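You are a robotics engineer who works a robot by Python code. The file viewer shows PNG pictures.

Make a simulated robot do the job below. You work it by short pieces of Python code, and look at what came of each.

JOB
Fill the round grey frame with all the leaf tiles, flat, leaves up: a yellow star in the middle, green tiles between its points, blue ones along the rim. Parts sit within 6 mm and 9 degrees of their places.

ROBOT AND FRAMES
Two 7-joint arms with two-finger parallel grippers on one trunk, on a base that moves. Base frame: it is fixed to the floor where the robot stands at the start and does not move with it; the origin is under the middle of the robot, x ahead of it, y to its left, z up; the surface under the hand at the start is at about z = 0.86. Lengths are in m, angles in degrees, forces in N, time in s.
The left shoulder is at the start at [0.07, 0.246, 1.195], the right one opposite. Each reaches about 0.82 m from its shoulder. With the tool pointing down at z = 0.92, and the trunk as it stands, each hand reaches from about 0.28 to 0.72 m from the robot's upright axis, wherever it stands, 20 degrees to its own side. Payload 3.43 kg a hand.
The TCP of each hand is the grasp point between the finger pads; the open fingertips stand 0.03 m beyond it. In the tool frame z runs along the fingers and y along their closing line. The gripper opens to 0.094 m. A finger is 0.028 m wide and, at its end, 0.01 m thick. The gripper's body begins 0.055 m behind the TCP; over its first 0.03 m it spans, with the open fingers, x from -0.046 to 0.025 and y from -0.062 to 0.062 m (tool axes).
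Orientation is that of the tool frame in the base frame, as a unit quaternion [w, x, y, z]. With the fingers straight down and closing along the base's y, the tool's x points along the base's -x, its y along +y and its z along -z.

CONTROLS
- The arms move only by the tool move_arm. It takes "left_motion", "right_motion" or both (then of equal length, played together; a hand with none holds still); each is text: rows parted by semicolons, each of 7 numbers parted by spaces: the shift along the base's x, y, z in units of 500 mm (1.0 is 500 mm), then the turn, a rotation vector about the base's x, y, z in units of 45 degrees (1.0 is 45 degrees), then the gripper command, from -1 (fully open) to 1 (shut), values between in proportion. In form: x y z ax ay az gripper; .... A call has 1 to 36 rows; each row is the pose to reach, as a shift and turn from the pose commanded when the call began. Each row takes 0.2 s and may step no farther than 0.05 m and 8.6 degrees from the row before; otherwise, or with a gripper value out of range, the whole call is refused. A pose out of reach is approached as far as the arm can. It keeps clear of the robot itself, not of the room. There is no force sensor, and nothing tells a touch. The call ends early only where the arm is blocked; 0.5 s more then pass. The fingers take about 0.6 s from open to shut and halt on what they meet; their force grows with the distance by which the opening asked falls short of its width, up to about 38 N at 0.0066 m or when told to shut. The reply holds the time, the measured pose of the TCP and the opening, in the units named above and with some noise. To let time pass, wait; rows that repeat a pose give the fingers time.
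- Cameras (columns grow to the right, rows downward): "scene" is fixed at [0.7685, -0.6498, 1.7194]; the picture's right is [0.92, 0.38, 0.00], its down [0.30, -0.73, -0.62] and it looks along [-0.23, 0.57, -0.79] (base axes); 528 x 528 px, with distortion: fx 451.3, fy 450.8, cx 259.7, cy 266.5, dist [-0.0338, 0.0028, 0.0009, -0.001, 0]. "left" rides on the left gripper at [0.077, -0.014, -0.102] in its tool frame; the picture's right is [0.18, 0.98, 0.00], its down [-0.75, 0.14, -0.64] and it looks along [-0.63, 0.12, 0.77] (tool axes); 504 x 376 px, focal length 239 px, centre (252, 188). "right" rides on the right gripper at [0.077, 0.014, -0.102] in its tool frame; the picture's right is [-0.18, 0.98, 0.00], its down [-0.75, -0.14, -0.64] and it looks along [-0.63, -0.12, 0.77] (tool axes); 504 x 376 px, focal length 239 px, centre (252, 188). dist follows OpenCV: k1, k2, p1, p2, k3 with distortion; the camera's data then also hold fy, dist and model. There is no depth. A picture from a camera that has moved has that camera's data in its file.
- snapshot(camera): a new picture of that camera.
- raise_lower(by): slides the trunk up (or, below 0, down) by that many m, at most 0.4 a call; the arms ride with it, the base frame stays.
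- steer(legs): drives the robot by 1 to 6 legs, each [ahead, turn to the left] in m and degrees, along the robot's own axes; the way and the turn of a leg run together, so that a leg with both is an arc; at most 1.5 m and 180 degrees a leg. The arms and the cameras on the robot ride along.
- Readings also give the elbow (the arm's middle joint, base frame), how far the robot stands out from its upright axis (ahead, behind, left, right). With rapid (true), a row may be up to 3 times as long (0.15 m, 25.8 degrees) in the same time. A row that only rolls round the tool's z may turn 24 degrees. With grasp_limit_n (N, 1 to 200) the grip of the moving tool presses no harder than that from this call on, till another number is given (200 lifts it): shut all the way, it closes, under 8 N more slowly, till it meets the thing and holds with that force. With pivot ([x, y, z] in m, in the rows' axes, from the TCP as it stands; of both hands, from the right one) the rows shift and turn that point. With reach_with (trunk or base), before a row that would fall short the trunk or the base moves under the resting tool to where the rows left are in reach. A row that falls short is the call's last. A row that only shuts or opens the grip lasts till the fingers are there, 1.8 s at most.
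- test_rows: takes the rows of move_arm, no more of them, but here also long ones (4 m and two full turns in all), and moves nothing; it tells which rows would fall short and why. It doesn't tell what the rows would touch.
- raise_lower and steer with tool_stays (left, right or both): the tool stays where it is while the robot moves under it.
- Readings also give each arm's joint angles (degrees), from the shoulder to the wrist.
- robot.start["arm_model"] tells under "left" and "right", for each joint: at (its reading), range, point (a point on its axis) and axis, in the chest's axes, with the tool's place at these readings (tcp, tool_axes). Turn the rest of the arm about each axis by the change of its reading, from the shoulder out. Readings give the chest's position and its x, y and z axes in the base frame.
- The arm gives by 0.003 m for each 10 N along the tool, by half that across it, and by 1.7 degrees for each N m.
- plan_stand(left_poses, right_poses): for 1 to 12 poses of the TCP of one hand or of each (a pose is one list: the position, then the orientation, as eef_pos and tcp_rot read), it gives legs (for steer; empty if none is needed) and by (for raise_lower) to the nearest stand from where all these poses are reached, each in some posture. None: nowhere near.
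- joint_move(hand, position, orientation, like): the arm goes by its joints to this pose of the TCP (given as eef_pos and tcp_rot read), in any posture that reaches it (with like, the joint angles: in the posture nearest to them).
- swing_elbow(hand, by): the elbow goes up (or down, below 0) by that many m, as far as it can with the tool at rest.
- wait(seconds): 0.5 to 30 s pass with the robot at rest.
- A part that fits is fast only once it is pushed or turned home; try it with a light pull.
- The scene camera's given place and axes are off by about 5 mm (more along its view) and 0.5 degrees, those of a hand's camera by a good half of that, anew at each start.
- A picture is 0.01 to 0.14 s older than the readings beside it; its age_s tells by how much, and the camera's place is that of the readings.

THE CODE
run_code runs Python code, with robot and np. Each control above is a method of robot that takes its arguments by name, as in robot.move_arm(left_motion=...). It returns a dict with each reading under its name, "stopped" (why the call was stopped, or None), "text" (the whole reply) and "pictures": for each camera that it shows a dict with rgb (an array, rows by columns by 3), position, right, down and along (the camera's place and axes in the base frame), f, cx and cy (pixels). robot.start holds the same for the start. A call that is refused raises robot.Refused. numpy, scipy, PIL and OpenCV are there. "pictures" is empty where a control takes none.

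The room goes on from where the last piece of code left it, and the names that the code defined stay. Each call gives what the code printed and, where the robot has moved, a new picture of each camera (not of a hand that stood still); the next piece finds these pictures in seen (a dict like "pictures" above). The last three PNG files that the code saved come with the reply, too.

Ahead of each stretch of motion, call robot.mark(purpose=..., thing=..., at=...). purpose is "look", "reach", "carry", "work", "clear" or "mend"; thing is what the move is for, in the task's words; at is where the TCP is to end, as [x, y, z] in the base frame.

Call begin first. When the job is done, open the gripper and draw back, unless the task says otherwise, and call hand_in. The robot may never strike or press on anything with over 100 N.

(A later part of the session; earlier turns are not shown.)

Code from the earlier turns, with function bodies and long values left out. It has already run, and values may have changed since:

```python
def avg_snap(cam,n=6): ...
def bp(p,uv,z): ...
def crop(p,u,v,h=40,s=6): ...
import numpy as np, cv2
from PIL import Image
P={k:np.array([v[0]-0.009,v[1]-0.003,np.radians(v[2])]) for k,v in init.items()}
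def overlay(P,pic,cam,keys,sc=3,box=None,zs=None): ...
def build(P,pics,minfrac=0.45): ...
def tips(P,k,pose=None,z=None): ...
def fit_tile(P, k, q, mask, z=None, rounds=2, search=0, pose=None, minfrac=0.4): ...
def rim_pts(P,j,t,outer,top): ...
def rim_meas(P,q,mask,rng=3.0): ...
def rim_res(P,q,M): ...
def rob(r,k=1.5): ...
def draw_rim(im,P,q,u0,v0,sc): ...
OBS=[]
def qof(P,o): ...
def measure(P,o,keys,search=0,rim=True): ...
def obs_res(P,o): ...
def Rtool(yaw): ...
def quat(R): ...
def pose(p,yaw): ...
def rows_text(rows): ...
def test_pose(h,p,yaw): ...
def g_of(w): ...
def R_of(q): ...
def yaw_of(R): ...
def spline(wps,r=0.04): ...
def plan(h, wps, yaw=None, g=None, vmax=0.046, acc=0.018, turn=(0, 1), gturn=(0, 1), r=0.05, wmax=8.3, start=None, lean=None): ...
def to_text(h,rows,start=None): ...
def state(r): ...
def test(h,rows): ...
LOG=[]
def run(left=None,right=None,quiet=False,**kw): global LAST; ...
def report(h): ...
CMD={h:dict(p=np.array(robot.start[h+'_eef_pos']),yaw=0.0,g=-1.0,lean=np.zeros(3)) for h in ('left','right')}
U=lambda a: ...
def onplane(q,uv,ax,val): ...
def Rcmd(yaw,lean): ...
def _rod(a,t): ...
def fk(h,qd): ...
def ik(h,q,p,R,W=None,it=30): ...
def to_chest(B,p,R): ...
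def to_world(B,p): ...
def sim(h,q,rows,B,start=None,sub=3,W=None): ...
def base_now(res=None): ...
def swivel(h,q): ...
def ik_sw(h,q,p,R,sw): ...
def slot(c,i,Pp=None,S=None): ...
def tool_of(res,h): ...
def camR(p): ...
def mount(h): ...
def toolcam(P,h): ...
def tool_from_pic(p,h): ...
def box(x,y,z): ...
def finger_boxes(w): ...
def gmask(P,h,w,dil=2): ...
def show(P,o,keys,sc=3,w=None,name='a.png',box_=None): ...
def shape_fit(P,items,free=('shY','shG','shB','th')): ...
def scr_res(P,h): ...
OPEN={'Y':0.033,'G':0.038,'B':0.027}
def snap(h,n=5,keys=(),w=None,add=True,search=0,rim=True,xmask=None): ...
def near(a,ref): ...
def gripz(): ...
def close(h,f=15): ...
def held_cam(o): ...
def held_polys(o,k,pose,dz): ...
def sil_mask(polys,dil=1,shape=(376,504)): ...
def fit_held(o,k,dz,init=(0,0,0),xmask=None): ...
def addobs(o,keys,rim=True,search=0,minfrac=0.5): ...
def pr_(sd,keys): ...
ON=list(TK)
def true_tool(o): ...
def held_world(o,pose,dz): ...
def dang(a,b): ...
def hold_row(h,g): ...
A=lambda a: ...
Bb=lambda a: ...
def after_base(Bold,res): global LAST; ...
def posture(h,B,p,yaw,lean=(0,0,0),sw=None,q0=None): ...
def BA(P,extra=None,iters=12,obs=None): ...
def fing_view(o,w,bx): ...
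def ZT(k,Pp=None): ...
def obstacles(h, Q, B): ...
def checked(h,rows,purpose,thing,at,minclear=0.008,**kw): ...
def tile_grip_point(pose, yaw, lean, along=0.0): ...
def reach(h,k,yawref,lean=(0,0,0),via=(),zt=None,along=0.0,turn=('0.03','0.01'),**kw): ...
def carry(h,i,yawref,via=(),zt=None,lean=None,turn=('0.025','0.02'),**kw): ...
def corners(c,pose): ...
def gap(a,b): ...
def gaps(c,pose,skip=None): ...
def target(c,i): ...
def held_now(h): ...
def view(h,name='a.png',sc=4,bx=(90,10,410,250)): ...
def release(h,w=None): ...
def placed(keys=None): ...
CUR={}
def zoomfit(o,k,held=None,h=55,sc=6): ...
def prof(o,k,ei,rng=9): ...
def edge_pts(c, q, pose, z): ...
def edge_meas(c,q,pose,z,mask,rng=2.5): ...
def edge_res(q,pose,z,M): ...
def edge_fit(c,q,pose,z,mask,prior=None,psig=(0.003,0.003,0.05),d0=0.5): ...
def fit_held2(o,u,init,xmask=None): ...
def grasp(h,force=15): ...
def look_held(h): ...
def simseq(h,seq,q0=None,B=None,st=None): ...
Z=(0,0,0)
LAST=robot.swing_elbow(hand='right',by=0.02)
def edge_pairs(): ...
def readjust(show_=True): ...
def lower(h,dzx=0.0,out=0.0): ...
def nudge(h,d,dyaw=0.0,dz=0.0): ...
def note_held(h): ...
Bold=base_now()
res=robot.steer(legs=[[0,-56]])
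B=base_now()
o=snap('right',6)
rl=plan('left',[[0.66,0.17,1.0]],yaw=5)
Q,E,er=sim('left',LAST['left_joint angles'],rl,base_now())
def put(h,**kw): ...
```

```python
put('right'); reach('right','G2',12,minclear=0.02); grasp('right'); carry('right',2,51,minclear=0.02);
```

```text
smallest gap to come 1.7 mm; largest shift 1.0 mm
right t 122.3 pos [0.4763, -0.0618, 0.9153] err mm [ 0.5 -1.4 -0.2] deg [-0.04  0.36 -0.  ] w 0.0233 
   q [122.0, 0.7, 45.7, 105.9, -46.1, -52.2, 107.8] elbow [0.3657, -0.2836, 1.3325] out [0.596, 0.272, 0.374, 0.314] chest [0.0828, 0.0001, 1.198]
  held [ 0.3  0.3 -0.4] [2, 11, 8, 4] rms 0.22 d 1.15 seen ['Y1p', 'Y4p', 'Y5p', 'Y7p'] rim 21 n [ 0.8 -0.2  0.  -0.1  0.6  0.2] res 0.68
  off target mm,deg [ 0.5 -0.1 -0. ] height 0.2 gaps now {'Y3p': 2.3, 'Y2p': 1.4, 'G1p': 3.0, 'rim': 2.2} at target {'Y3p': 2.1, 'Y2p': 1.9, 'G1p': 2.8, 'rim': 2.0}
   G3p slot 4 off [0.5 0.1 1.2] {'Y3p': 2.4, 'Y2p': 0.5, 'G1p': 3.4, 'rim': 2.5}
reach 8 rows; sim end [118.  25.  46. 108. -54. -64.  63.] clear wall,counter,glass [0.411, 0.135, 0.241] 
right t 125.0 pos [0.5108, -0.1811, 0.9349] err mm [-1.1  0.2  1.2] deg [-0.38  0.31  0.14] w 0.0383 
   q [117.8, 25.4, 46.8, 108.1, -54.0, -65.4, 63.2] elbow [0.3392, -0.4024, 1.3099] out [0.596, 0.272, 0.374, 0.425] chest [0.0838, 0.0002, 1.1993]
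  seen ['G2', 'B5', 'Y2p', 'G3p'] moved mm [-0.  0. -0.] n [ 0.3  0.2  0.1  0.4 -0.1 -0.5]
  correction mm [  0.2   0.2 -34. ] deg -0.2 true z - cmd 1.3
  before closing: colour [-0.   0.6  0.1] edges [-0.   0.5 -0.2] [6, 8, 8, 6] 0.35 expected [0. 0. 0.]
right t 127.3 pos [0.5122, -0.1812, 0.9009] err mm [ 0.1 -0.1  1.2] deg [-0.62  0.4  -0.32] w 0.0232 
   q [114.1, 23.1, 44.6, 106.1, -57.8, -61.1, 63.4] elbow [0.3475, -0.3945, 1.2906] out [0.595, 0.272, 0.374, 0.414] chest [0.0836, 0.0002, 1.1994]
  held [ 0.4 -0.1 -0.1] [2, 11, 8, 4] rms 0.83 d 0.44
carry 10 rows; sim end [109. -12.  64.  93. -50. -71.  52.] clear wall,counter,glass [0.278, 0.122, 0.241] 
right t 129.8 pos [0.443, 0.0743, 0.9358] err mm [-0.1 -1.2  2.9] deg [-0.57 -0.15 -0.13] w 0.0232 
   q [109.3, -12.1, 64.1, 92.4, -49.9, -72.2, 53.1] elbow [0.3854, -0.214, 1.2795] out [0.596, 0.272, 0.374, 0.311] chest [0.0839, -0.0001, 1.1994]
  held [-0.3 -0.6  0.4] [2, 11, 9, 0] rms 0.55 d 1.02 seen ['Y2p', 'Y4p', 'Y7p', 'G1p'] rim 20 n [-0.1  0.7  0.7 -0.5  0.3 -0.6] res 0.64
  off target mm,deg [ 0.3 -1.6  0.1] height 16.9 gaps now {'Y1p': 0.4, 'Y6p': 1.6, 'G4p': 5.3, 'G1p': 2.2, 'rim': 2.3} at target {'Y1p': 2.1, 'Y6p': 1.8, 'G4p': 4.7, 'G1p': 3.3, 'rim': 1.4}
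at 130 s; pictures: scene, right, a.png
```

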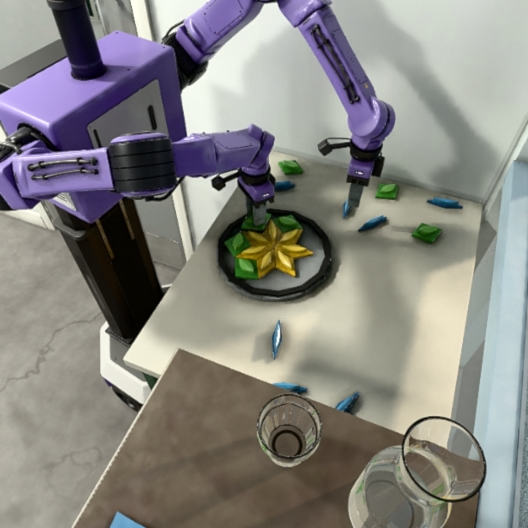

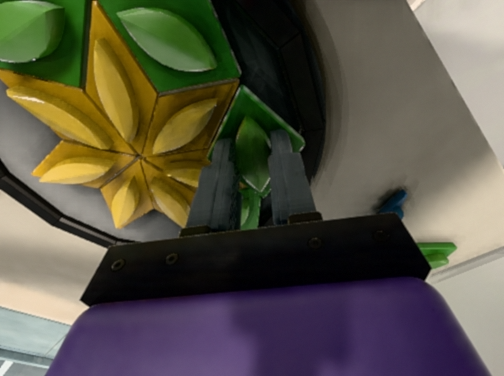

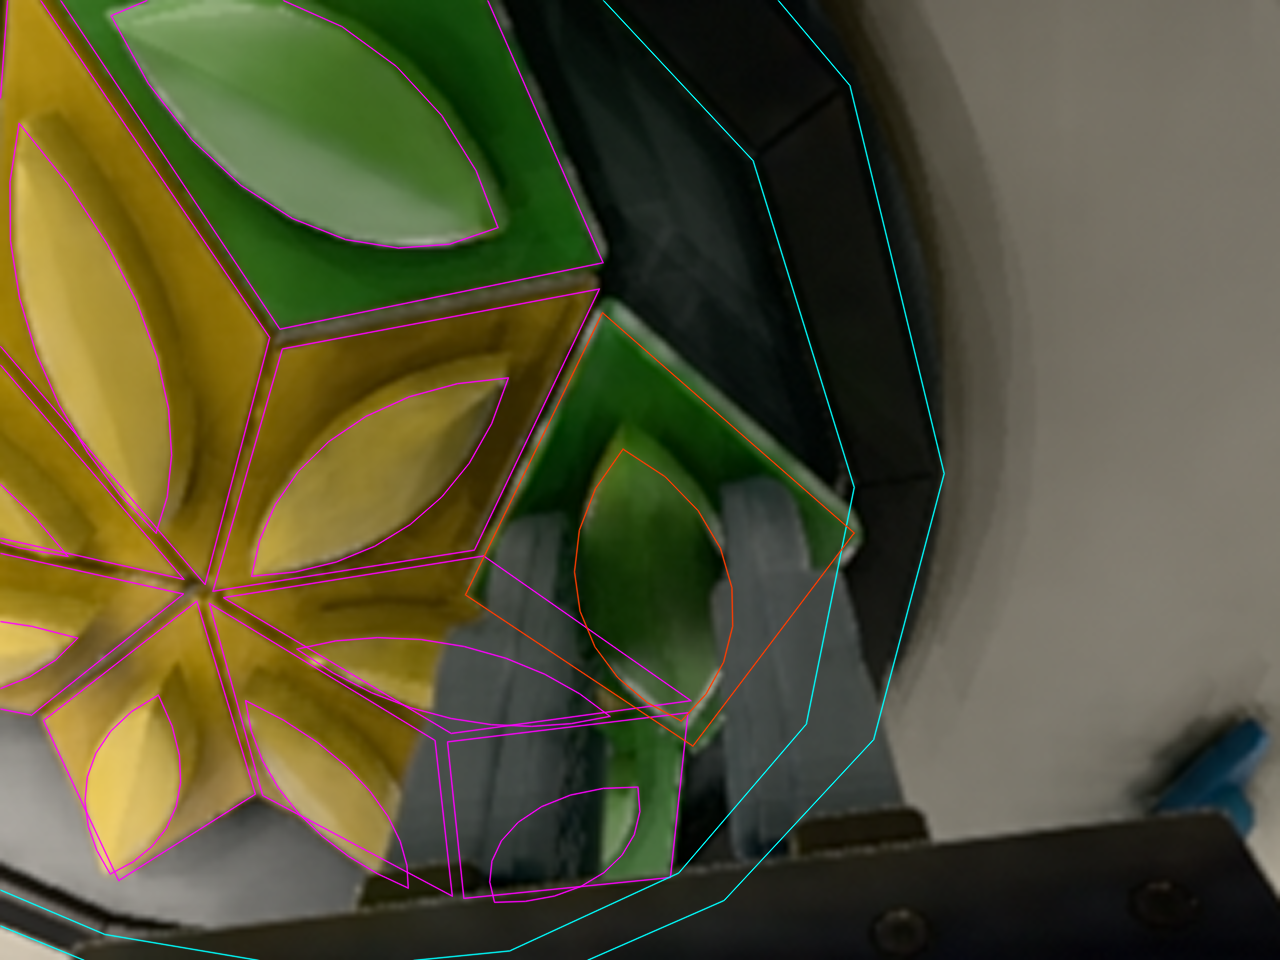

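```python
put('right'); placed()
CMD['right']['lean']=np.array([-0.25,0.37,0])
B=base_now(); B48=B.copy(); B48[3]=-48
# left arm: tool stays while the base turns
q=np.array(LAST['left_joint angles']); c=CMD['left']
for H in np.linspace(B[3],-48,20):
    Bq=B.copy(); Bq[3]=H; q,e=ik('left',q,*to_chest(Bq,c['p'],Rcmd(c['yaw'],c['lean'])))
print(np.round(q),to_world(B48,fk('left',q)[2][3]),swivel('left',q))
seqL=[('G6',P['G6'][:2],.9,53,Z),('g6',slot('G',6)[:2],.915,77,Z),('G5',P['G5'][:2],.9,35,Z),('g5',slot('G',5)[:2],.915,26,Z),('G7',P['G7'][:2],.9,-8,Z),('g0',slot('G',0)[:2],.915,-52,Z),
      ('B2',P['B2'][:2],.9,-86,Z),('b0',slot('B',0)[:2],.915,-77,Z),('B4',P['B4'][:2],.9,8,(0,-7,0)),('b5',slot('B',5)[:2],.915,0,(0,-7,0)),('B3',P['B3'][:2],.9,52,Z),('b6',slot('B',6)[:2],.915,51,Z)]
simseq('left',seqL,q,B48)
for sw in (20,):
    q1,e=ik_sw('left',q,*to_chest(B48,c['p'],Rcmd(c['yaw'],c['lean'])),sw); print(sw,np.round(q1)); simseq('left',seqL,q1,B48)
print({k:P[k] for k in ('G5','G6','G7','B4')})
```

```text
smallest gap to come 1.8 mm; largest shift 1.0 mm
right t 131.2 pos [0.4435, 0.0767, 0.9179] err mm [ 0.7 -0.4  2.4] deg [-0.67 -0.2  -0.13] w 0.0232 
   q [107.8, -13.5, 62.2, 91.3, -51.6, -70.2, 52.9] elbow [0.3874, -0.2086, 1.2681] out [0.596, 0.272, 0.374, 0.312] chest [0.0839, 0.0, 1.1994]
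  held [-0.4 -0.9  0.1] [0, 11, 10, 1] rms 0.73 d 1.08 seen ['Y2p', 'Y4p', 'Y7p', 'G1p'] rim 16 n [-0.9  0.4 -0.4 -0.3 -0.9 -0.6] res 0.9
  off target mm,deg [-0.1 -1.   0.1] height -0.1 gaps now {'Y1p': 1.1, 'Y6p': 2.0, 'G4p': 5.0, 'G1p': 2.4, 'rim': 1.8} at target {'Y1p': 2.0, 'Y6p': 1.8, 'G4p': 4.7, 'G1p': 3.3, 'rim': 1.4}
   G2p slot 2 off [-1.2  0.   0. ] {'Y1p': 1.8, 'Y6p': 1.9, 'G4p': 4.7, 'G1p': 3.4, 'rim': 1.4}
   Y1p slot 3 off [0.5 0.8 0.3] {'Y3p': 1.7, 'Y2p': 5.4, 'Y4p': 4.9, 'Y6p': 1.5, 'Y5p': 3.1, 'Y7p': 3.8, 'G1p': 3.1, 'G2p': 1.8}
   Y3p slot 4 off [0.2 0.7 1. ] {'Y1p': 1.7, 'Y2p': 2.4, 'Y4p': 5.3, 'Y6p': 3.8, 'Y5p': 3.5, 'Y7p': 4.1, 'G1p': 2.3, 'G3p': 2.8}
   Y2p slot 5 off [-0.3 -1.3  0.4] {'Y1p': 5.4, 'Y3p': 2.4, 'Y4p': 3.4, 'Y6p': 5.1, 'Y5p': 4.3, 'Y7p': 4.5, 'G3p': 1.4}
   Y4p slot 6 off [ 0.9 -0.6  0.4] {'Y1p': 4.9, 'Y3p': 5.3, 'Y2p': 3.4, 'Y6p': 5.1, 'Y5p': 4.5, 'Y7p': 2.3}
   Y6p slot 2 off [-1.1  1.3  0.6] {'Y1p': 1.5, 'Y3p': 3.8, 'Y2p': 5.1, 'Y4p': 5.1, 'Y5p': 3.1, 'Y7p': 5.4, 'G4p': 2.2, 'G2p': 1.9}
   Y5p slot 1 off [ 0.6 -0.1 -0.6] {'Y1p': 3.1, 'Y3p': 3.5, 'Y2p': 4.3, 'Y4p': 4.5, 'Y6p': 3.1, 'Y7p': 1.6, 'G4p': 2.7}
   Y7p slot 0 off [ 0.1 -0.2  0.2] {'Y1p': 3.8, 'Y3p': 4.1, 'Y2p': 4.5, 'Y4p': 2.3, 'Y6p': 5.4, 'Y5p': 1.6}
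   G4p slot 1 off [ 0.5  0.4 -0.4] {'Y6p': 2.2, 'Y5p': 2.7, 'G2p': 4.7, 'rim': 1.9}
   G1p slot 3 off [-0.2 -0.2  0.9] {'Y1p': 3.1, 'Y3p': 2.3, 'G3p': 3.6, 'G2p': 3.4, 'rim': 2.1}
   G3p slot 4 off [ 0.2 -0.6  0.3] {'Y3p': 2.8, 'Y2p': 1.4, 'G1p': 3.6, 'rim': 1.9}
   G2p slot 2 off [-1.2  0.   0. ] {'Y1p': 1.8, 'Y6p': 1.9, 'G4p': 4.7, 'G1p': 3.4, 'rim': 1.4}
[170.  22. -55. 123.   3. -39.  12.] [0.4514 0.1539 1.4526] 3.968179625395534
   G6 [159.  51. -69.  90.  17. -42.  30.] elbow [0.539 0.227 1.344] sw -4 err 0.0 q3 90 122 clear [0.007, 0.477, 0.537]
   g6 [144.   6. -25. 129.  40. -21.  74.] elbow [ 0.472 -0.002  1.415] sw -11 err 0.0 q3 91 131 clear [0.007, 0.253, 0.323]
   G5 [129.  52. -36.  64.  19. -58.  36.] elbow [0.586 0.167 1.285] sw -3 err 0.0 q3 64 130 clear [0.123, 0.253, 0.323]
   g5 [146.   2. -11. 132.  24. -17.  49.] elbow [ 0.45  -0.016  1.422] sw -5 err 0.0 q3 65 133 clear [0.123, 0.237, 0.327]
   G7 [ 170.   40. -104.  138.   80.  -23. -129.] elbow [0.486 0.231 1.402] sw -20 err 53.7 q3 133 144 clear [0.017, 0.237, 0.327]
   g0 [156.  23. -35. 137. -11. -13. -28.] elbow [0.494 0.102 1.427] sw 3 err 23.0 q3 137 144 clear [0.017, 0.378, 0.445]
   B2 [167.  40. -66. 120.  -4. -22. -95.] elbow [0.506 0.209 1.396] sw 3 err 0.0 q3 120 138 clear [0.054, 0.378, 0.445]
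   b0 [148.  18. -31. 128.  14. -19. -67.] elbow [0.5   0.06  1.417] sw -3 err 0.0 q3 120 131 clear [0.054, 0.356, 0.408]
   B4 [116.  64. -39.  42.  38. -64.  -6.] elbow [0.587 0.21  1.227] sw -16 err 0.0 q3 42 128 clear [0.005, 0.356, 0.408]
   b5 [147. -14.  -2. 137.  57. -11.   4.] elbow [ 0.379 -0.066  1.419] sw -14 err 0.0 q3 43 140 clear [0.005, 0.223, 0.316]
   B3 [133.  28. -53. 105.  56. -40.  16.] elbow [0.558 0.074 1.353] sw -25 err 0.0 q3 105 140 clear [0.144, 0.226, 0.316]
   b6 [136. -12. -24. 125.  67. -34.  42.] elbow [ 0.424 -0.079  1.388] sw -26 err 0.0 q3 106 127 clear [0.144, 0.22, 0.306]
20 [170.  22. -55. 123.   3. -39.  12.]
   G6 [159.  51. -69.  90.  17. -42.  30.] elbow [0.539 0.227 1.344] sw -4 err 0.0 q3 90 122 clear [0.007, 0.477, 0.537]
   g6 [144.   6. -25. 129.  40. -21.  74.] elbow [ 0.472 -0.002  1.415] sw -11 err 0.0 q3 91 131 clear [0.007, 0.253, 0.323]
   G5 [129.  52. -36.  64.  19. -58.  36.] elbow [0.586 0.167 1.285] sw -3 err 0.0 q3 64 130 clear [0.123, 0.253, 0.323]
   g5 [146.   2. -11. 132.  24. -17.  49.] elbow [ 0.45  -0.016  1.422] sw -5 err 0.0 q3 65 133 clear [0.123, 0.237, 0.327]
   G7 [ 170.   40. -104.  138.   80.  -23. -129.] elbow [0.486 0.231 1.402] sw -20 err 53.7 q3 133 144 clear [0.017, 0.237, 0.327]
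   g0 [156.  23. -35. 137. -11. -13. -28.] elbow [0.494 0.102 1.427] sw 3 err 23.0 q3 137 144 clear [0.017, 0.378, 0.445]
   B2 [167.  40. -66. 120.  -4. -22. -95.] elbow [0.506 0.209 1.396] sw 3 err 0.0 q3 120 138 clear [0.054, 0.378, 0.445]
   b0 [148.  18. -31. 128.  14. -19. -67.] elbow [0.5   0.06  1.417] sw -3 err 0.0 q3 120 131 clear [0.054, 0.356, 0.408]
   B4 [116.  64. -39.  42.  38. -64.  -6.] elbow [0.587 0.21  1.227] sw -16 err 0.0 q3 42 128 clear [0.005, 0.356, 0.408]
   b5 [147. -14.  -2. 137.  57. -11.   4.] elbow [ 0.379 -0.066  1.419] sw -14 err 0.0 q3 43 140 clear [0.005, 0.223, 0.316]
   B3 [133.  28. -53. 105.  56. -40.  16.] elbow [0.558 0.074 1.353] sw -25 err 0.0 q3 105 140 clear [0.144, 0.226, 0.316]
   b6 [136. -12. -24. 125.  67. -34.  42.] elbow [ 0.424 -0.079  1.388] sw -26 err 0.0 q3 106 127 clear [0.144, 0.22, 0.306]
{'G5': array([0.8516, 0.232 , 0.5958]), 'G6': array([0.7227, 0.3471, 0.9335]), 'G7': array([ 0.4376,  0.3434, -0.1371]), 'B4': array([0.879 , 0.3579, 0.141 ])}
at 132 s; pictures: scene, right, a.png
```

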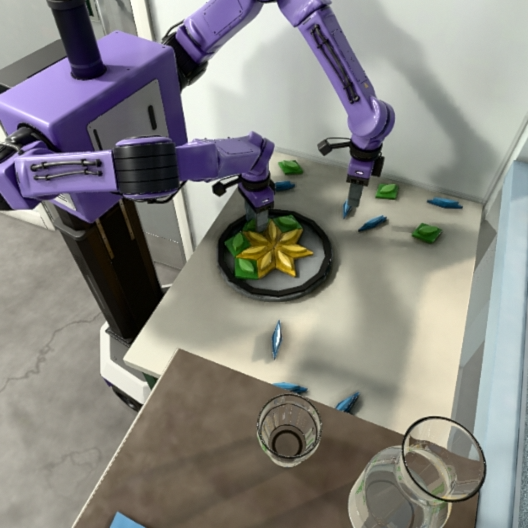

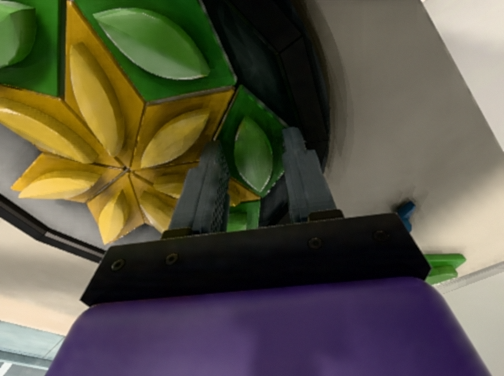

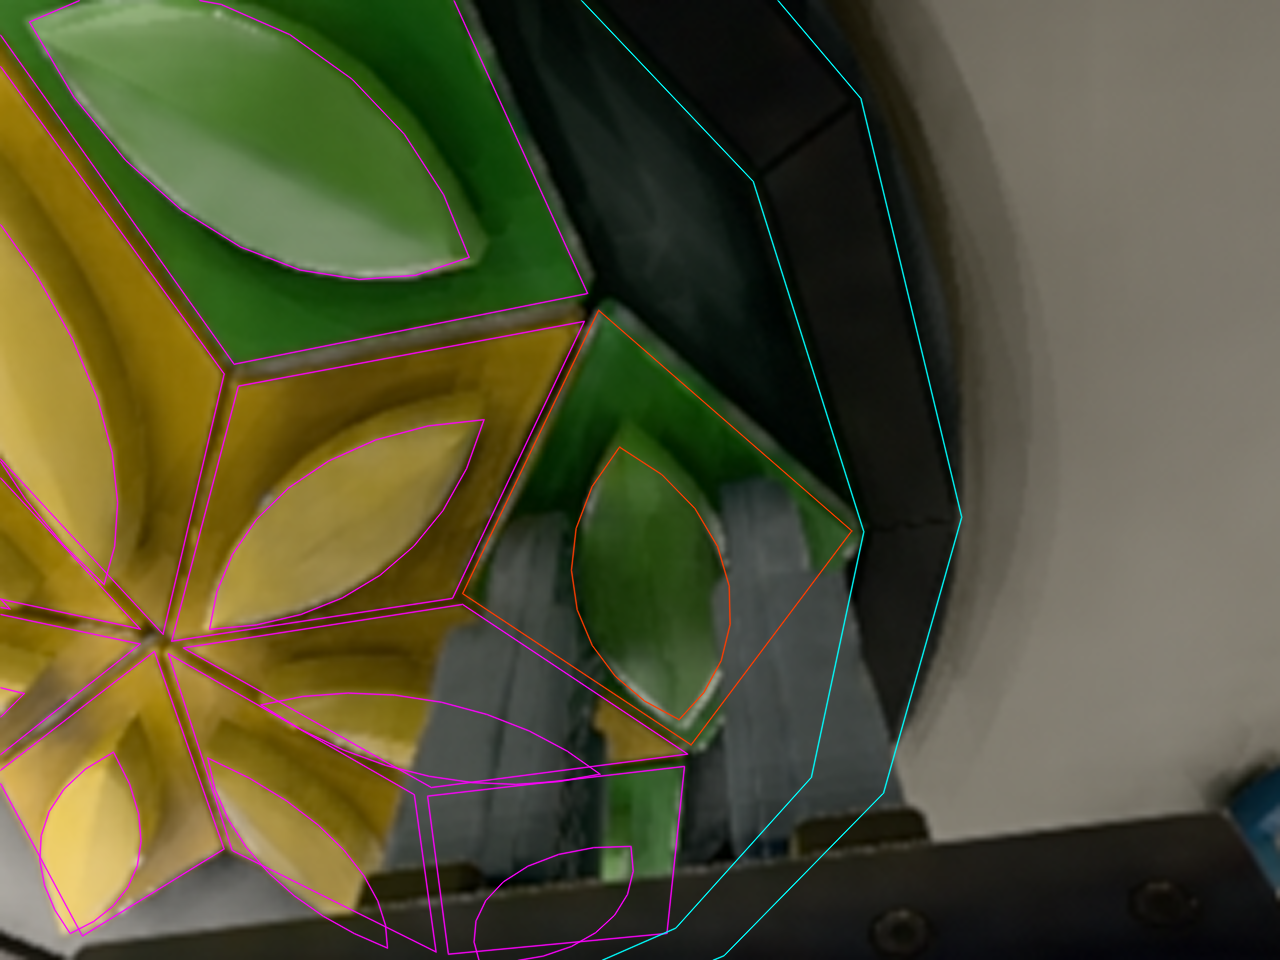

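```python
def simseq(h,seq,q0=None,B=None,st=None):
    B=base_now() if B is None else B; q=np.array(LAST[h+'_joint angles']) if q0 is None else q0; st=dict(CMD[h]) if st is None else st
    for it in seq:
        nm,xy,z,yaw,lean=it[:5]; via=[[*v,0.958] for v in it[5:]]
        p=np.r_[xy,z]+[0,0,-0.026]-Rcmd(yaw,lean)@[0,0,0.026]
        rows=plan(h,[[st['p'][0],st['p'][1],max(0.958,st['p'][2])]]+via+[[*p[:2],0.958],p],yaw=yaw,lean=lean,start=st,turn=('0.03','0.02'))
        Q,E,er=sim(h,q,rows,B,start=st,sub=2); q=Q[-1]; st=state(rows[-1])
        print('  ',nm,np.round(q),'elbow',np.round(E[-1],3),'maxy',round(E[:,1].max(),3),'sw',round(swivel(h,q)),'err',round(er.max()*1e3,1),'q0',round(Q[:,0].max()),'q3',round(Q[:,3].min()),round(Q[:,3].max()),'clear',[float(v) for v in obstacles(h,Q,B)])
    return q,st
B=base_now(); B50=B.copy(); B50[3]=-50
rl=plan('left',[[0.76,0.20,0.965]],yaw=25); Q,E,er=sim('left',LAST['left_joint angles'],rl,B); q=Q[-1]; st=state(rl[-1]); print(np.round(q),E[-1],obstacles('left',Q,B))
for H in np.linspace(B[3],-50,20):
    Bq=B.copy(); Bq[3]=H; q,e=ik('left',q,*to_chest(Bq,st['p'],Rcmd(st['yaw'],st['lean'])))
print(np.round(q),to_world(B50,fk('left',q)[2][3]),swivel('left',q))
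seqL=[('G5',P['G5'][:2],.9,35,Z),('g5',slot('G',5)[:2],.915,26,Z),('G7',P['G7'][:2],.9,-8,Z,(0.62,0.08),(0.57,0.27)),('g0',slot('G',0)[:2],.915,-52,Z,(0.57,0.27)),('G6',P['G6'][:2],.9,53,(0,-8,0)),('g6',slot('G',6)[:2],.915,77,(0,-8,0)),
      ('B2',P['B2'][:2],.9,94,Z),('b0',slot('B',0)[:2],.915,103,Z),('B3',P['B3'][:2],.9,52,Z),('b6',slot('B',6)[:2],.915,51,Z),('B4',P['B4'][:2],.9,8,(5,-7,0)),('b5',slot('B',5)[:2],.915,0,(0,-7,0),(0.62,0.0))]
simseq('left',seqL,q,B50,st); print(Rcmd(0,(5,0,0))[:,2])
tc=toolcam(P,'left'); print(onplane(tc,U([(312,630),(1185,735)]),2,-0.055),onplane(tc,U([(200,800),(1275,905)]),0,0.025))
```

```text
[118.  13.   7.  61.   4. -68.  54.] [0.4648 0.2451 1.3085] (np.float64(0.086), np.float64(0.491), np.float64(0.528))
[167.  42. -54.  98.  -7. -48.  39.] [0.5191 0.1955 1.3888] 12.395940923570745
   G5 [144.  62. -34.  65.  -4. -59.  47.] elbow [0.578 0.206 1.282] maxy 0.206 sw 15 err 0.0 q0 167 q3 65 96 clear [0.123, 0.468, 0.547]
   g5 [148.   9. -12. 134.  -2. -15.  70.] elbow [0.472 0.004 1.424] maxy 0.205 sw 1 err 0.0 q0 160 q3 65 135 clear [0.123, 0.237, 0.327]
   G7 [ 170.   41. -108.  137.   81.  -25. -130.] elbow [0.496 0.222 1.397] maxy 0.222 sw -23 err 0.0 q0 170 q3 134 140 clear [0.017, 0.237, 0.327]
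   g0 [143.   7. -40. 138.  70. -24. -96.] elbow [ 0.48  -0.006  1.414] maxy 0.21 sw -20 err 0.0 q0 168 q3 136 141 clear [0.017, 0.378, 0.442]
   G6 [124.  38. -68.  97.  77. -46.  -6.] elbow [0.588 0.096 1.306] maxy 0.096 sw -41 err 0.0 q0 146 q3 97 139 clear [0.016, 0.378, 0.442]
   g6 [129. -21. -34. 129.  78. -40.  61.] elbow [ 0.397 -0.127  1.356] maxy 0.092 sw -41 err 0.0 q0 134 q3 98 132 clear [0.016, 0.235, 0.308]
   B2 [132.  27. -64. 120.  78. -41.  29.] elbow [0.559 0.059 1.356] maxy 0.059 sw -34 err 0.0 q0 135 q3 120 134 clear [0.111, 0.235, 0.308]
   b0 [131.  -6. -42. 129.  83. -41.  68.] elbow [ 0.461 -0.08   1.371] maxy 0.054 sw -35 err 0.0 q0 135 q3 120 131 clear [0.111, 0.298, 0.351]
   B3 [128.  26. -57. 106.  67. -45.  10.] elbow [0.565 0.045 1.341] maxy 0.045 sw -32 err 0.0 q0 134 q3 106 130 clear [0.144, 0.298, 0.351]
   b6 [134. -15. -29. 126.  77. -39.  37.] elbow [ 0.413 -0.105  1.377] maxy 0.042 sw -32 err 0.0 q0 139 q3 106 128 clear [0.144, 0.22, 0.306]
   B4 [111.  58. -50.  47.  52. -62. -11.] elbow [0.6   0.17  1.228] maxy 0.17 sw -32 err 0.0 q0 138 q3 47 128 clear [0.018, 0.22, 0.306]
   b5 [147. -17.  -5. 139.  73. -13. -10.] elbow [ 0.369 -0.081  1.417] maxy 0.168 sw -18 err 0.0 q0 154 q3 48 141 clear [0.018, 0.223, 0.318]
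[ 0.      0.0872 -0.9962]
[[ 0.0237 -0.0467 -0.055 ]
 [ 0.0243  0.0464 -0.055 ]] [[ 0.025  -0.0459 -0.0743]
 [ 0.025   0.0452 -0.0745]]
at 132 s; pictures: none, as the robot has not moved
```

```python
c=CMD['right']; rr=plan('right',[[c['p'][0],c['p'][1],0.975],[0.42,-0.20,0.975]],lean=(0,0,0),turn=('0.04',1))
rl=plan('left',[[0.76,0.20,0.965]],yaw=25,g=g_of(OPEN['G']),vmax=0.02); print(test('left',rl))
checked('right',rr,'clear','green leaf tile',[0.42,-0.20,0.975],left=rl)
Bq=base_now(); 
for H in (-20,-30,-40,-50): Bq[3]=H; print(H,obstacles('right',[LAST['right_joint angles']],Bq),to_world(Bq,fk('right',LAST['right_joint angles'])[2][3]))
```

```text
every row is in reach
clear 10 rows; sim end [124.  43.  50. 131. -59. -75.  36.] clear wall,counter,glass [0.276, 0.133, 0.293] 
left t 134.3 pos [0.7594, 0.1995, 0.9637] err mm [-0.6 -0.5 -1.3] deg [0.11 0.02 0.41] w 0.037 
   q [118.5, 12.6, 6.9, 61.5, 4.3, -67.9, 53.8] elbow [0.4644, 0.2407, 1.306] out [0.683, 0.272, 0.37, 0.502] chest [0.0842, -0.0, 1.1981]
right t 134.3 pos [0.4198, -0.1995, 0.9762] err mm [-0.2  0.5  1.2] deg [ 0.25 -0.26  0.02] w 0.0382 
   q [124.3, 42.7, 50.2, 130.9, -59.2, -74.3, 36.0] elbow [0.2753, -0.463, 1.3126] out [0.683, 0.272, 0.37, 0.502] chest [0.0842, -0.0, 1.1981]
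-20 (np.float64(0.609), np.float64(0.121), np.float64(0.294)) [ 0.1914 -0.4922  1.3112]
-30 (np.float64(0.606), np.float64(0.115), np.float64(0.311)) [ 0.1043 -0.5033  1.3112]
-40 (np.float64(0.591), np.float64(0.163), np.float64(0.353)) [ 0.0166 -0.4992  1.3112]
-50 (np.float64(0.57), np.float64(0.23), np.float64(0.413)) [-0.0691 -0.4798  1.3112]
at 134 s; pictures: scene, right, left
```

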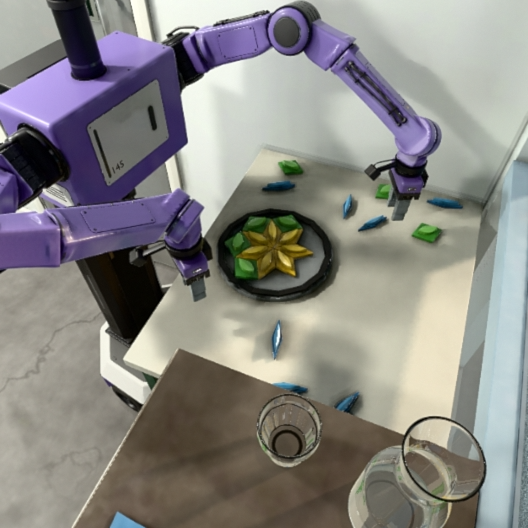

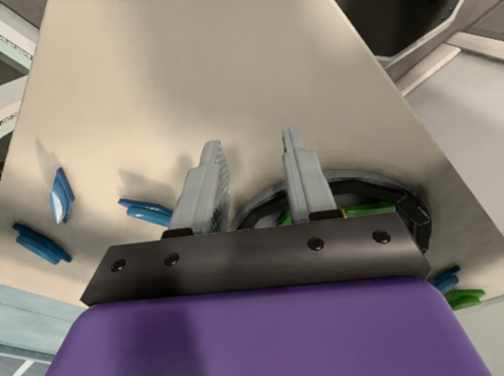

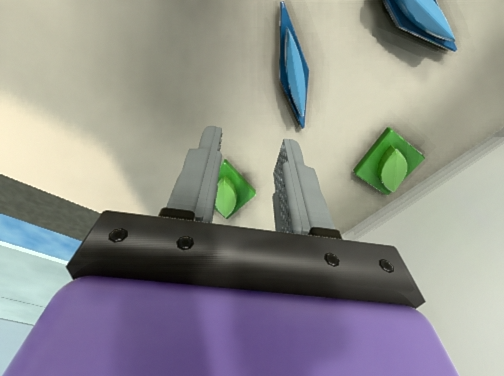

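```python
o=snap('left',6); addobs(o,['B3','G6','G5','B2'],minfrac=0.4); BA(P,iters=3)
Bold=base_now(); keep=dict(CMD['left']); robot.mark(purpose='reach',thing='green leaf tile',at=[*map(float,P['G5'][:2]),0.90])
res=robot.steer(legs=[[0,-40]],tool_stays='left'); after_base(Bold,res)
t,R=tool_from_pic(robot.snapshot(camera='left')['pictures']['left'],'left'); rd=np.array(res['left_eef_pos'])
CMD['left']=dict(keep,p=(t+rd)/2,yaw=(yaw_of(R)+yaw_of(R_of(res['left_tcp_rot'])))/2); print(CMD['left'],keep); report('left')
simseq('left',seqL);
```

```text
stopped None base [0.0847, 0.0007, -50.0] chest [  0.0842   0.0001   1.1979 -49.9245] out [0.42, 0.272, 0.707, 0.502]
left pred [ 0.7308 -0.2803  0.9648] reading [ 28.5 480.2  -1. ] camera [ 28.5 480.2  -2.4] [-0.36 -0.07 40.22] [-0.39 -0.   40.25]
right pred [ 0.2133 -0.3688  0.9748] reading [-0.   0.8  1.4] camera [-0.4  0.1  0.8] [ 0.13 -0.1   0.03] [ 0.1  -0.01 -0.11]
{'p': array([0.7593, 0.1999, 0.9631]), 'yaw': np.float64(25.30911249300479), 'g': 0.19148936170212771, 'lean': array([0., 0., 0.])} {'p': array([0.76 , 0.2  , 0.965]), 'yaw': 25.0, 'g': 0.19148936170212771, 'lean': array([0., 0., 0.])}
left t 140.8 pos [0.7593, 0.1999, 0.9638] err mm [ 0.  -0.   0.7] deg [-0.31 -0.19 -0.02] w 0.037 
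   q [167.7, 42.4, -53.8, 98.3, -6.4, -47.6, 38.6] elbow [0.517, 0.1981, 1.3884] out [0.42, 0.272, 0.707, 0.502] chest [0.0842, 0.0001, 1.1979]
   G5 [144.  62. -35.  65.  -4. -59.  47.] elbow [0.578 0.205 1.282] maxy 0.205 sw 15 err 0.0 q0 167 q3 65 96 clear [0.123, 0.468, 0.547]
   g5 [148.   9. -12. 134.  -2. -15.  70.] elbow [0.471 0.005 1.424] maxy 0.205 sw 1 err 0.0 q0 160 q3 66 135 clear [0.123, 0.237, 0.327]
   G7 [ 170.   41. -108.  137.   81.  -25. -129.] elbow [0.496 0.221 1.397] maxy 0.221 sw -23 err 0.0 q0 170 q3 134 140 clear [0.017, 0.237, 0.327]
   g0 [143.   6. -40. 138.  70. -24. -96.] elbow [ 0.479 -0.007  1.413] maxy 0.21 sw -20 err 0.0 q0 168 q3 136 141 clear [0.017, 0.378, 0.441]
   G6 [124.  38. -68.  97.  77. -46.  -6.] elbow [0.588 0.096 1.306] maxy 0.096 sw -41 err 0.0 q0 146 q3 97 139 clear [0.016, 0.378, 0.442]
   g6 [130. -21. -34. 130.  78. -40.  61.] elbow [ 0.396 -0.126  1.356] maxy 0.092 sw -41 err 0.0 q0 134 q3 98 132 clear [0.016, 0.235, 0.308]
   B2 [133.  27. -64. 120.  77. -41.  30.] elbow [0.558 0.06  1.356] maxy 0.06 sw -33 err 0.0 q0 136 q3 120 134 clear [0.111, 0.235, 0.308]
   b0 [131.  -6. -42. 129.  82. -41.  68.] elbow [ 0.461 -0.079  1.372] maxy 0.056 sw -35 err 0.0 q0 136 q3 121 132 clear [0.111, 0.298, 0.351]
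   B3 [129.  26. -57. 106.  66. -45.  10.] elbow [0.564 0.047 1.342] maxy 0.047 sw -31 err 0.0 q0 135 q3 106 130 clear [0.144, 0.298, 0.351]
   b6 [134. -15. -29. 127.  76. -39.  37.] elbow [ 0.413 -0.103  1.378] maxy 0.044 sw -32 err 0.0 q0 139 q3 107 128 clear [0.144, 0.22, 0.306]
   B4 [112.  58. -50.  47.  51. -61. -11.] elbow [0.6   0.171 1.229] maxy 0.171 sw -31 err 0.0 q0 139 q3 47 128 clear [0.018, 0.22, 0.306]
   b5 [148. -17.  -4. 139.  72. -13.  -9.] elbow [ 0.367 -0.081  1.416] maxy 0.169 sw -18 err 0.0 q0 154 q3 49 141 clear [0.018, 0.223, 0.318]
at 141 s; pictures: scene, right
```

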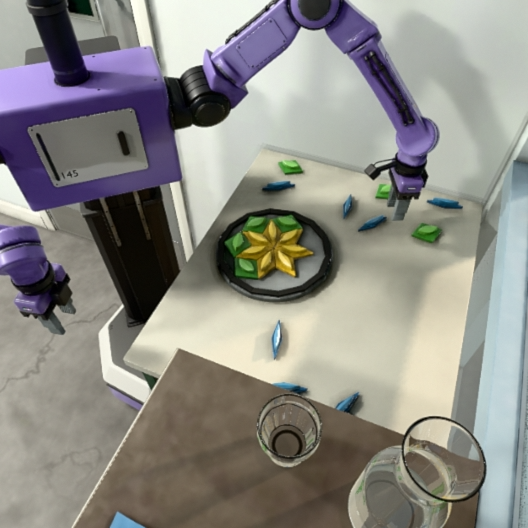

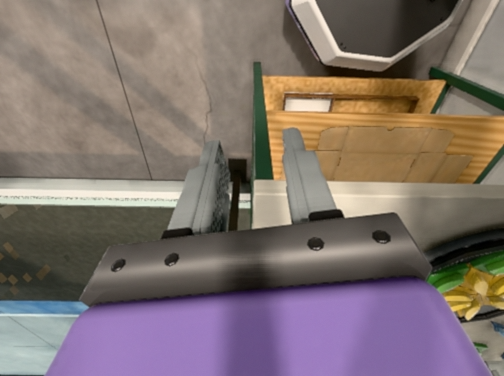

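```python
reach('left','G5',35,zt=0.955); grasp('left'); carry('left',5,26);
```

```text
reach 5 rows; sim end [150.  58. -40.  67.  -2. -62.  47.] clear wall,counter,glass [0.123, 0.468, 0.546] 
left t 142.5 pos [0.8533, 0.2333, 0.9348] err mm [1.7 1.2 1.2] deg [-0.44 -0.13 -0.05] w 0.037 
   q [144.1, 54.5, -42.0, 66.7, 9.8, -60.3, 39.6] elbow [0.575, 0.1806, 1.3114] out [0.42, 0.272, 0.799, 0.502] chest [0.0842, 0.0001, 1.1984]
  seen ['G5'] moved mm [-0.   0.2 -0.1] n [-0.2 -0.2 -0.1  0.1 -0.2 -0. ]
  correction mm [  0.   -0.4 -34. ] deg -0.0 true z - cmd 0.4
  before closing: colour [ 0.6  0.6 -0.4] edges [ 1.   1.2 -2.2] [6, 8, 7, 6] 0.42 expected [0. 0. 0.]
left t 145.5 pos [0.8523, 0.2322, 0.8996] err mm [0.7 0.5 0. ] deg [-0.44 -0.13 -0.01] w 0.0231 
   q [137.5, 57.8, -36.6, 64.0, 8.6, -57.7, 39.0] elbow [0.5843, 0.1845, 1.2821] out [0.42, 0.272, 0.799, 0.502] chest [0.0841, 0.0001, 1.1984]
  held [ 0.5  1.  -0.8] [4, 10, 10, 2] rms 0.89 d 0.11
carry 13 rows; sim end [151.   4. -13. 135.  15. -19.  58.] clear wall,counter,glass [0.123, 0.235, 0.326] 
left t 148.8 pos [0.5547, -0.061, 0.9333] err mm [1.2 0.9 0.5] deg [-0.45 -0.11  0.21] w 0.0001 
   q [151.0, 4.8, -13.9, 134.8, 15.0, -18.3, 57.0] elbow [0.4465, -0.0005, 1.4356] out [0.42, 0.272, 0.378, 0.502] chest [0.0838, 0.0001, 1.1978]
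  held [ 0.5  1.  -0.8] [0, 6, 1, 4] rms 0.69 d 0.11 seen ['B5', 'Y2p', 'Y6p', 'Y5p', 'Y7p', 'G3p'] rim 29 n [ 0.2  0.4  0.4 -0.5  0.7  0.3] res 0.62
  off target mm,deg [1.  0.8 0.1] height 16.7 gaps now {'Y2p': 2.8, 'Y4p': 1.1, 'G3p': 4.1, 'rim': 1.9} at target {'Y2p': 2.2, 'Y4p': 2.0, 'G3p': 2.9, 'rim': 2.0}
at 149 s; pictures: scene, left, a.png
```

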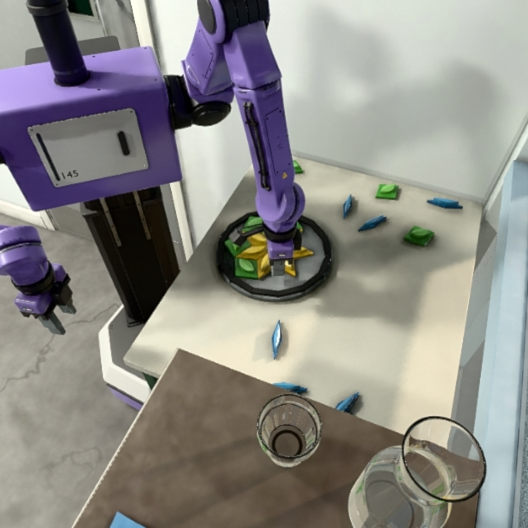

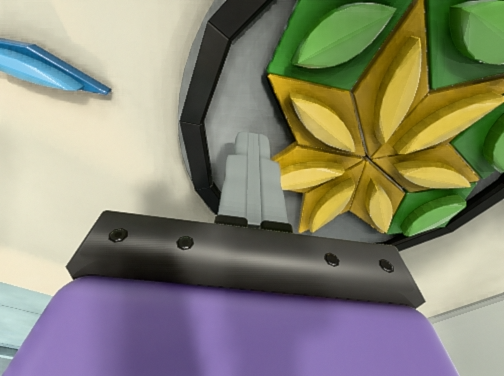

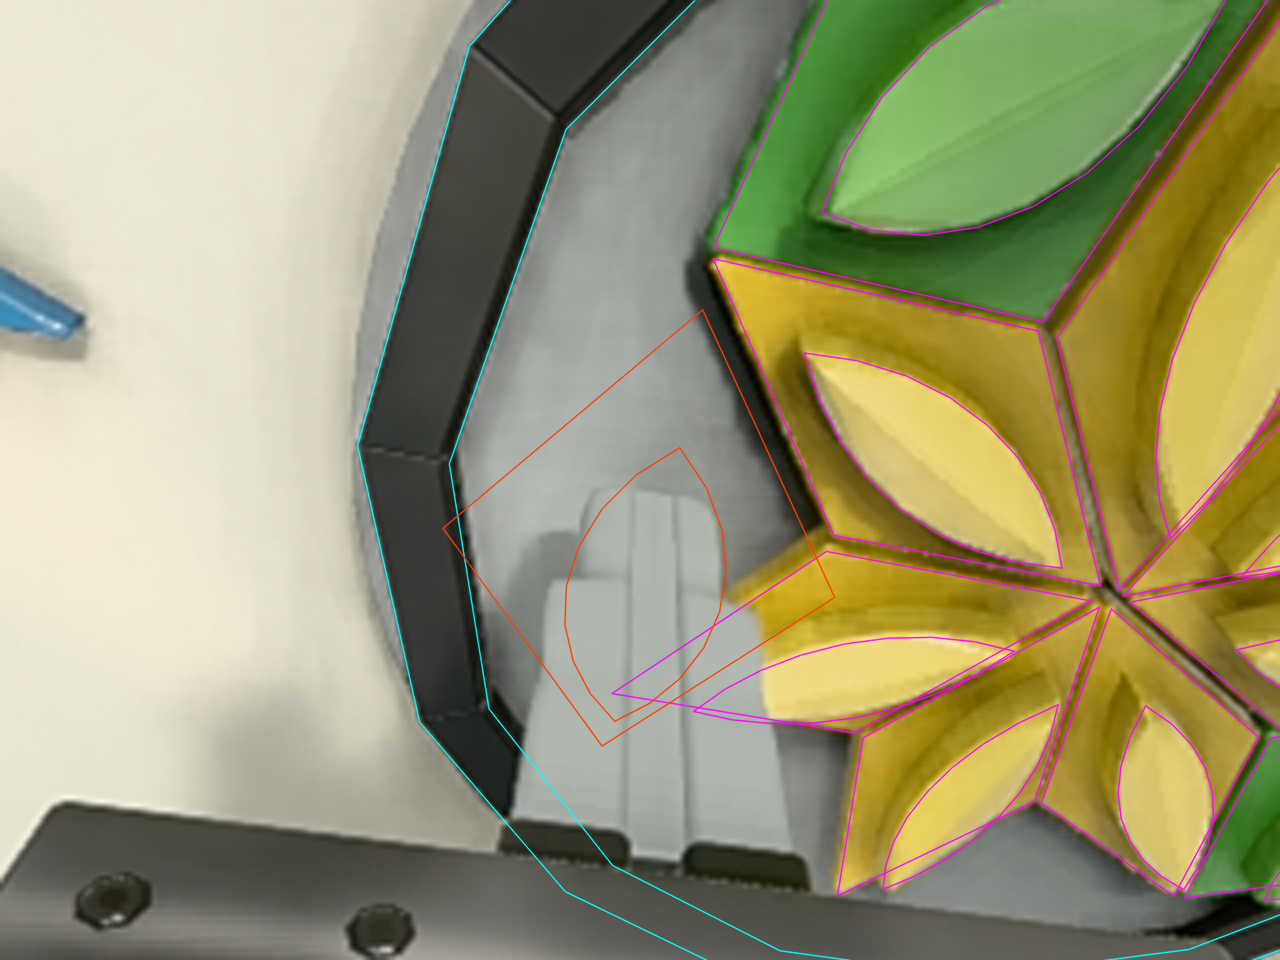

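```python
u=CUR['left']; ob=u['o']; OBS[:]=[x for x in OBS if x is not ob]
Image.fromarray(np.hstack([crop(u['op']['pic'],250,150,70,5),crop(u['og']['pic'],250,150,70,5)])).save('b.png')
osc=dict(pic=avg_snap('scene',3),cam='scene',id=-1,mask=np.zeros((528,528),bool)); q=qof(P,osc)
c0=bp(q,np.array([418.5,236.]),0.87); best=None
for a in range(-90,90,15):
    f=fit_tile(P,'G5',q,osc['mask'],pose=[c0[0],c0[1],np.radians(a)],rounds=2)
    if f and (best is None or f['rms']<best['rms']): best=f
print(best,P['G5']); P['G8']=best['pose']; ON.append('G8')
show(P,osc,ON,sc=8,box_=(330,170,480,270))
print(LOG[-1][2]['left_grip_width'],LOG[-2][2]['left_grip_width'])
```

```text
{'pose': array([0.8353, 0.2138, 0.5512]), 'frac': 1, 'rms': np.float64(4.670045175177029), 'sd': array([0.0009, 0.0009, 0.037 ]), 'uv': array([[429.8974, 232.8084],
       [408.4113, 235.4999]])} [0.8517 0.2324 0.5902]
0.0001 0.0231
at 149 s; pictures: b.png, a.png
```

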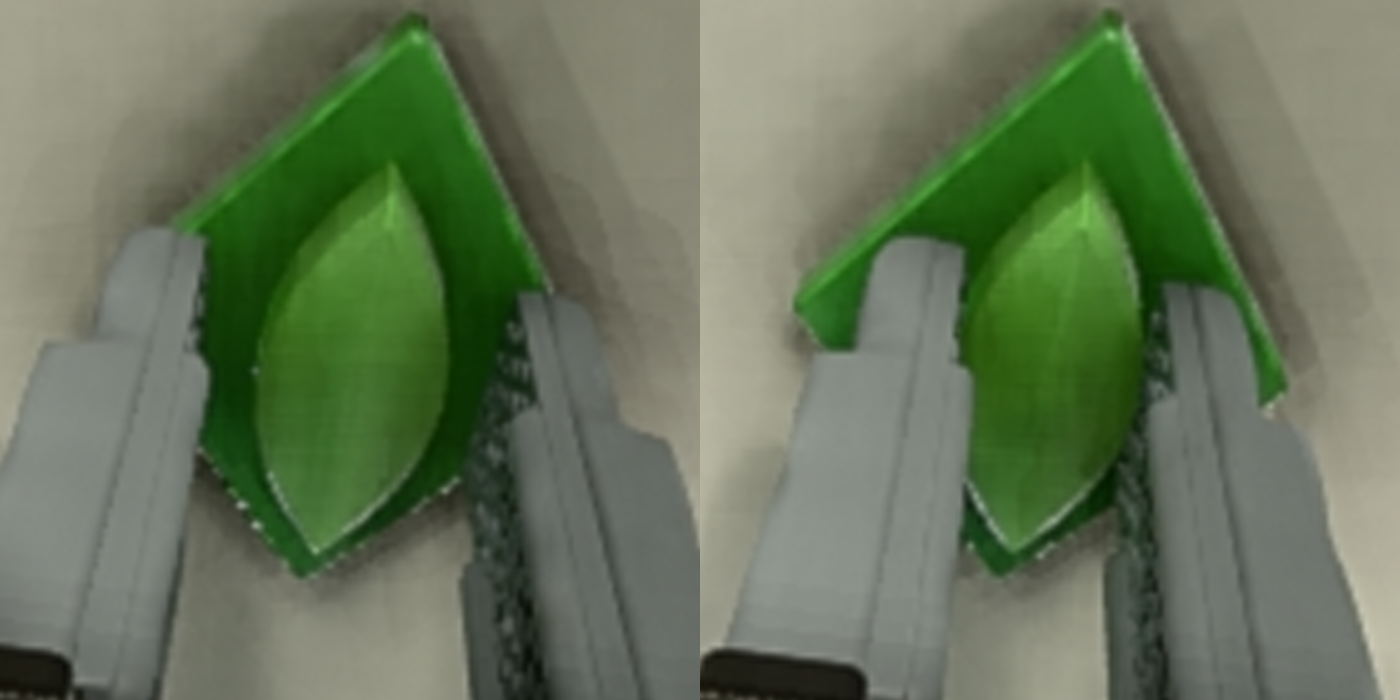

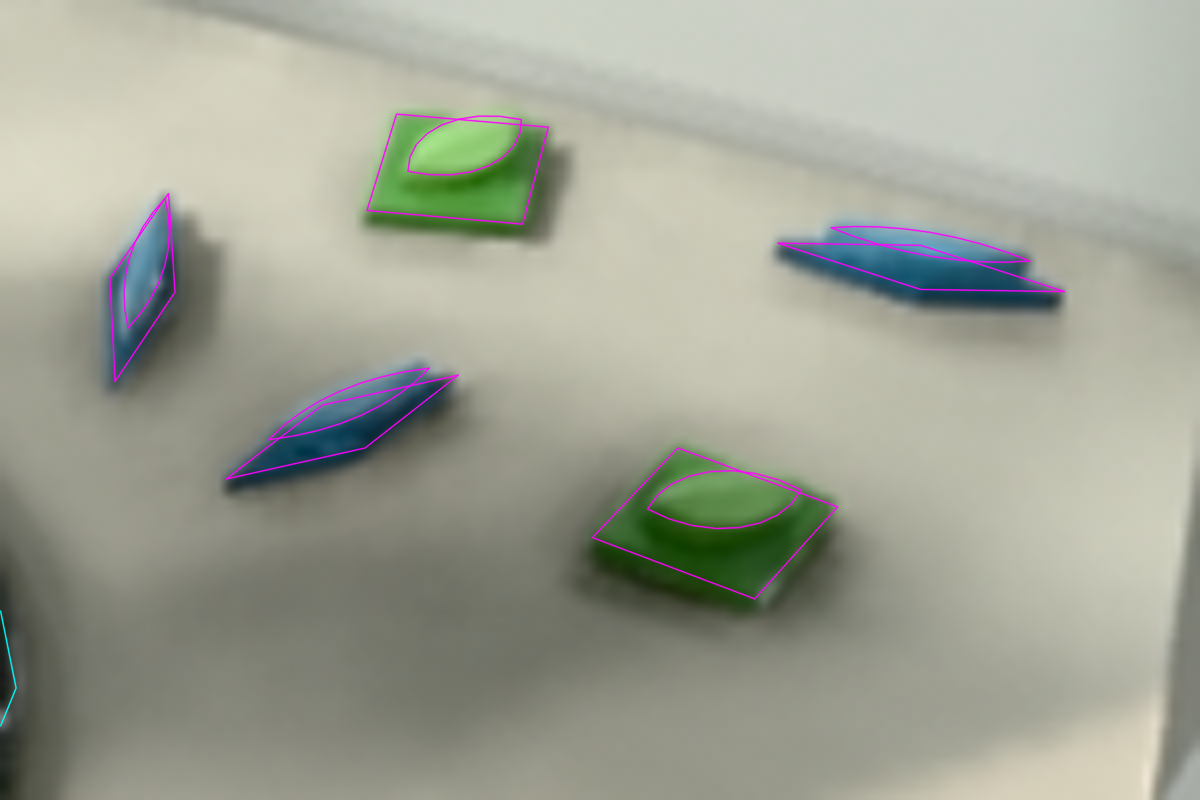

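```python
def gripz(): return P['z0'][0]+P['th'][0]+0.0005+0.030
class _Mend:
    def __init__(s,r): s.r=r; s.on=False
    def __getattr__(s,k): return getattr(s.r,k)
    def mark(s,purpose,thing,at): return s.r.mark(purpose='mend' if s.on else purpose,thing=thing,at=at)
if not hasattr(robot,'r') or not isinstance(robot.__dict__.get('on',None),bool):
    ROBOT0=robot
_lh=look_held
def look_held(h):
    assert LAST[h+'_grip_width']>0.008,'tile lost'
    return _lh(h)
src=open('lib9.py').read()+open('lib11.py').read()
MEND=[False]
def mark(purpose,thing,at): return robot.mark(purpose='mend' if MEND[0] else purpose,thing=thing,at=at)
a=src.index('def checked'); exec(src[a:src.index("NAME={")].replace('robot.mark(','mark('))
s11=open('lib11.py').read(); exec(s11[s11.index('def grasp'):s11.index('def look_held')].replace('robot.mark(','mark(').replace('force=15','force=20'))
s9=open('lib9.py').read(); exec(s9[s9.index('def reach'):s9.index('def grasp')].replace("gturn=('0.04',0.8)","gturn=('0.04',0.7)"))
MEND[0]=True
reach('left','G8',32); grasp('left')
MEND[0]=False
```

```text
reach 12 rows; sim end [146.  51. -43.  74.   9. -56.  38.] clear wall,counter,glass [0.142, 0.235, 0.326] 
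left t 151.7 pos [0.8362, 0.2137, 0.9335] err mm [ 0.9 -0.1  1.4] deg [-0.3  -0.2  -0.01] w 0.0382 
   q [146.0, 50.7, -43.7, 73.7, 9.3, -56.2, 37.4] elbow [0.5692, 0.1733, 1.3254] out [0.42, 0.272, 0.775, 0.502] chest [0.0843, -0.0006, 1.1974]
  seen ['G8'] moved mm [0.5 0.7 1.6] n [-0.  0. -0. -0. -0. -0.]
  correction mm [ -0.2  -0.5 -34. ] deg 1.8 true z - cmd 0.9
  before closing: colour [-0.1  0.6 -0.5] edges [ 0.2  1.2 -1.9] [5, 8, 8, 6] 0.39 expected [0. 0. 0.]
left t 154.4 pos [0.8356, 0.2133, 0.9009] err mm [ 0.5 -0.   2.8] deg [-0.04 -0.25 -0.13] w 0.0231 
   q [140.0, 53.5, -39.5, 71.8, 8.8, -52.9, 38.2] elbow [0.5788, 0.171, 1.3035] out [0.42, 0.272, 0.773, 0.502] chest [0.0842, 0.0001, 1.1964]
  held [-0.1  0.4 -0.9] [4, 9, 10, 2] rms 0.77 d 0.41
at 154 s; pictures: scene, left
```

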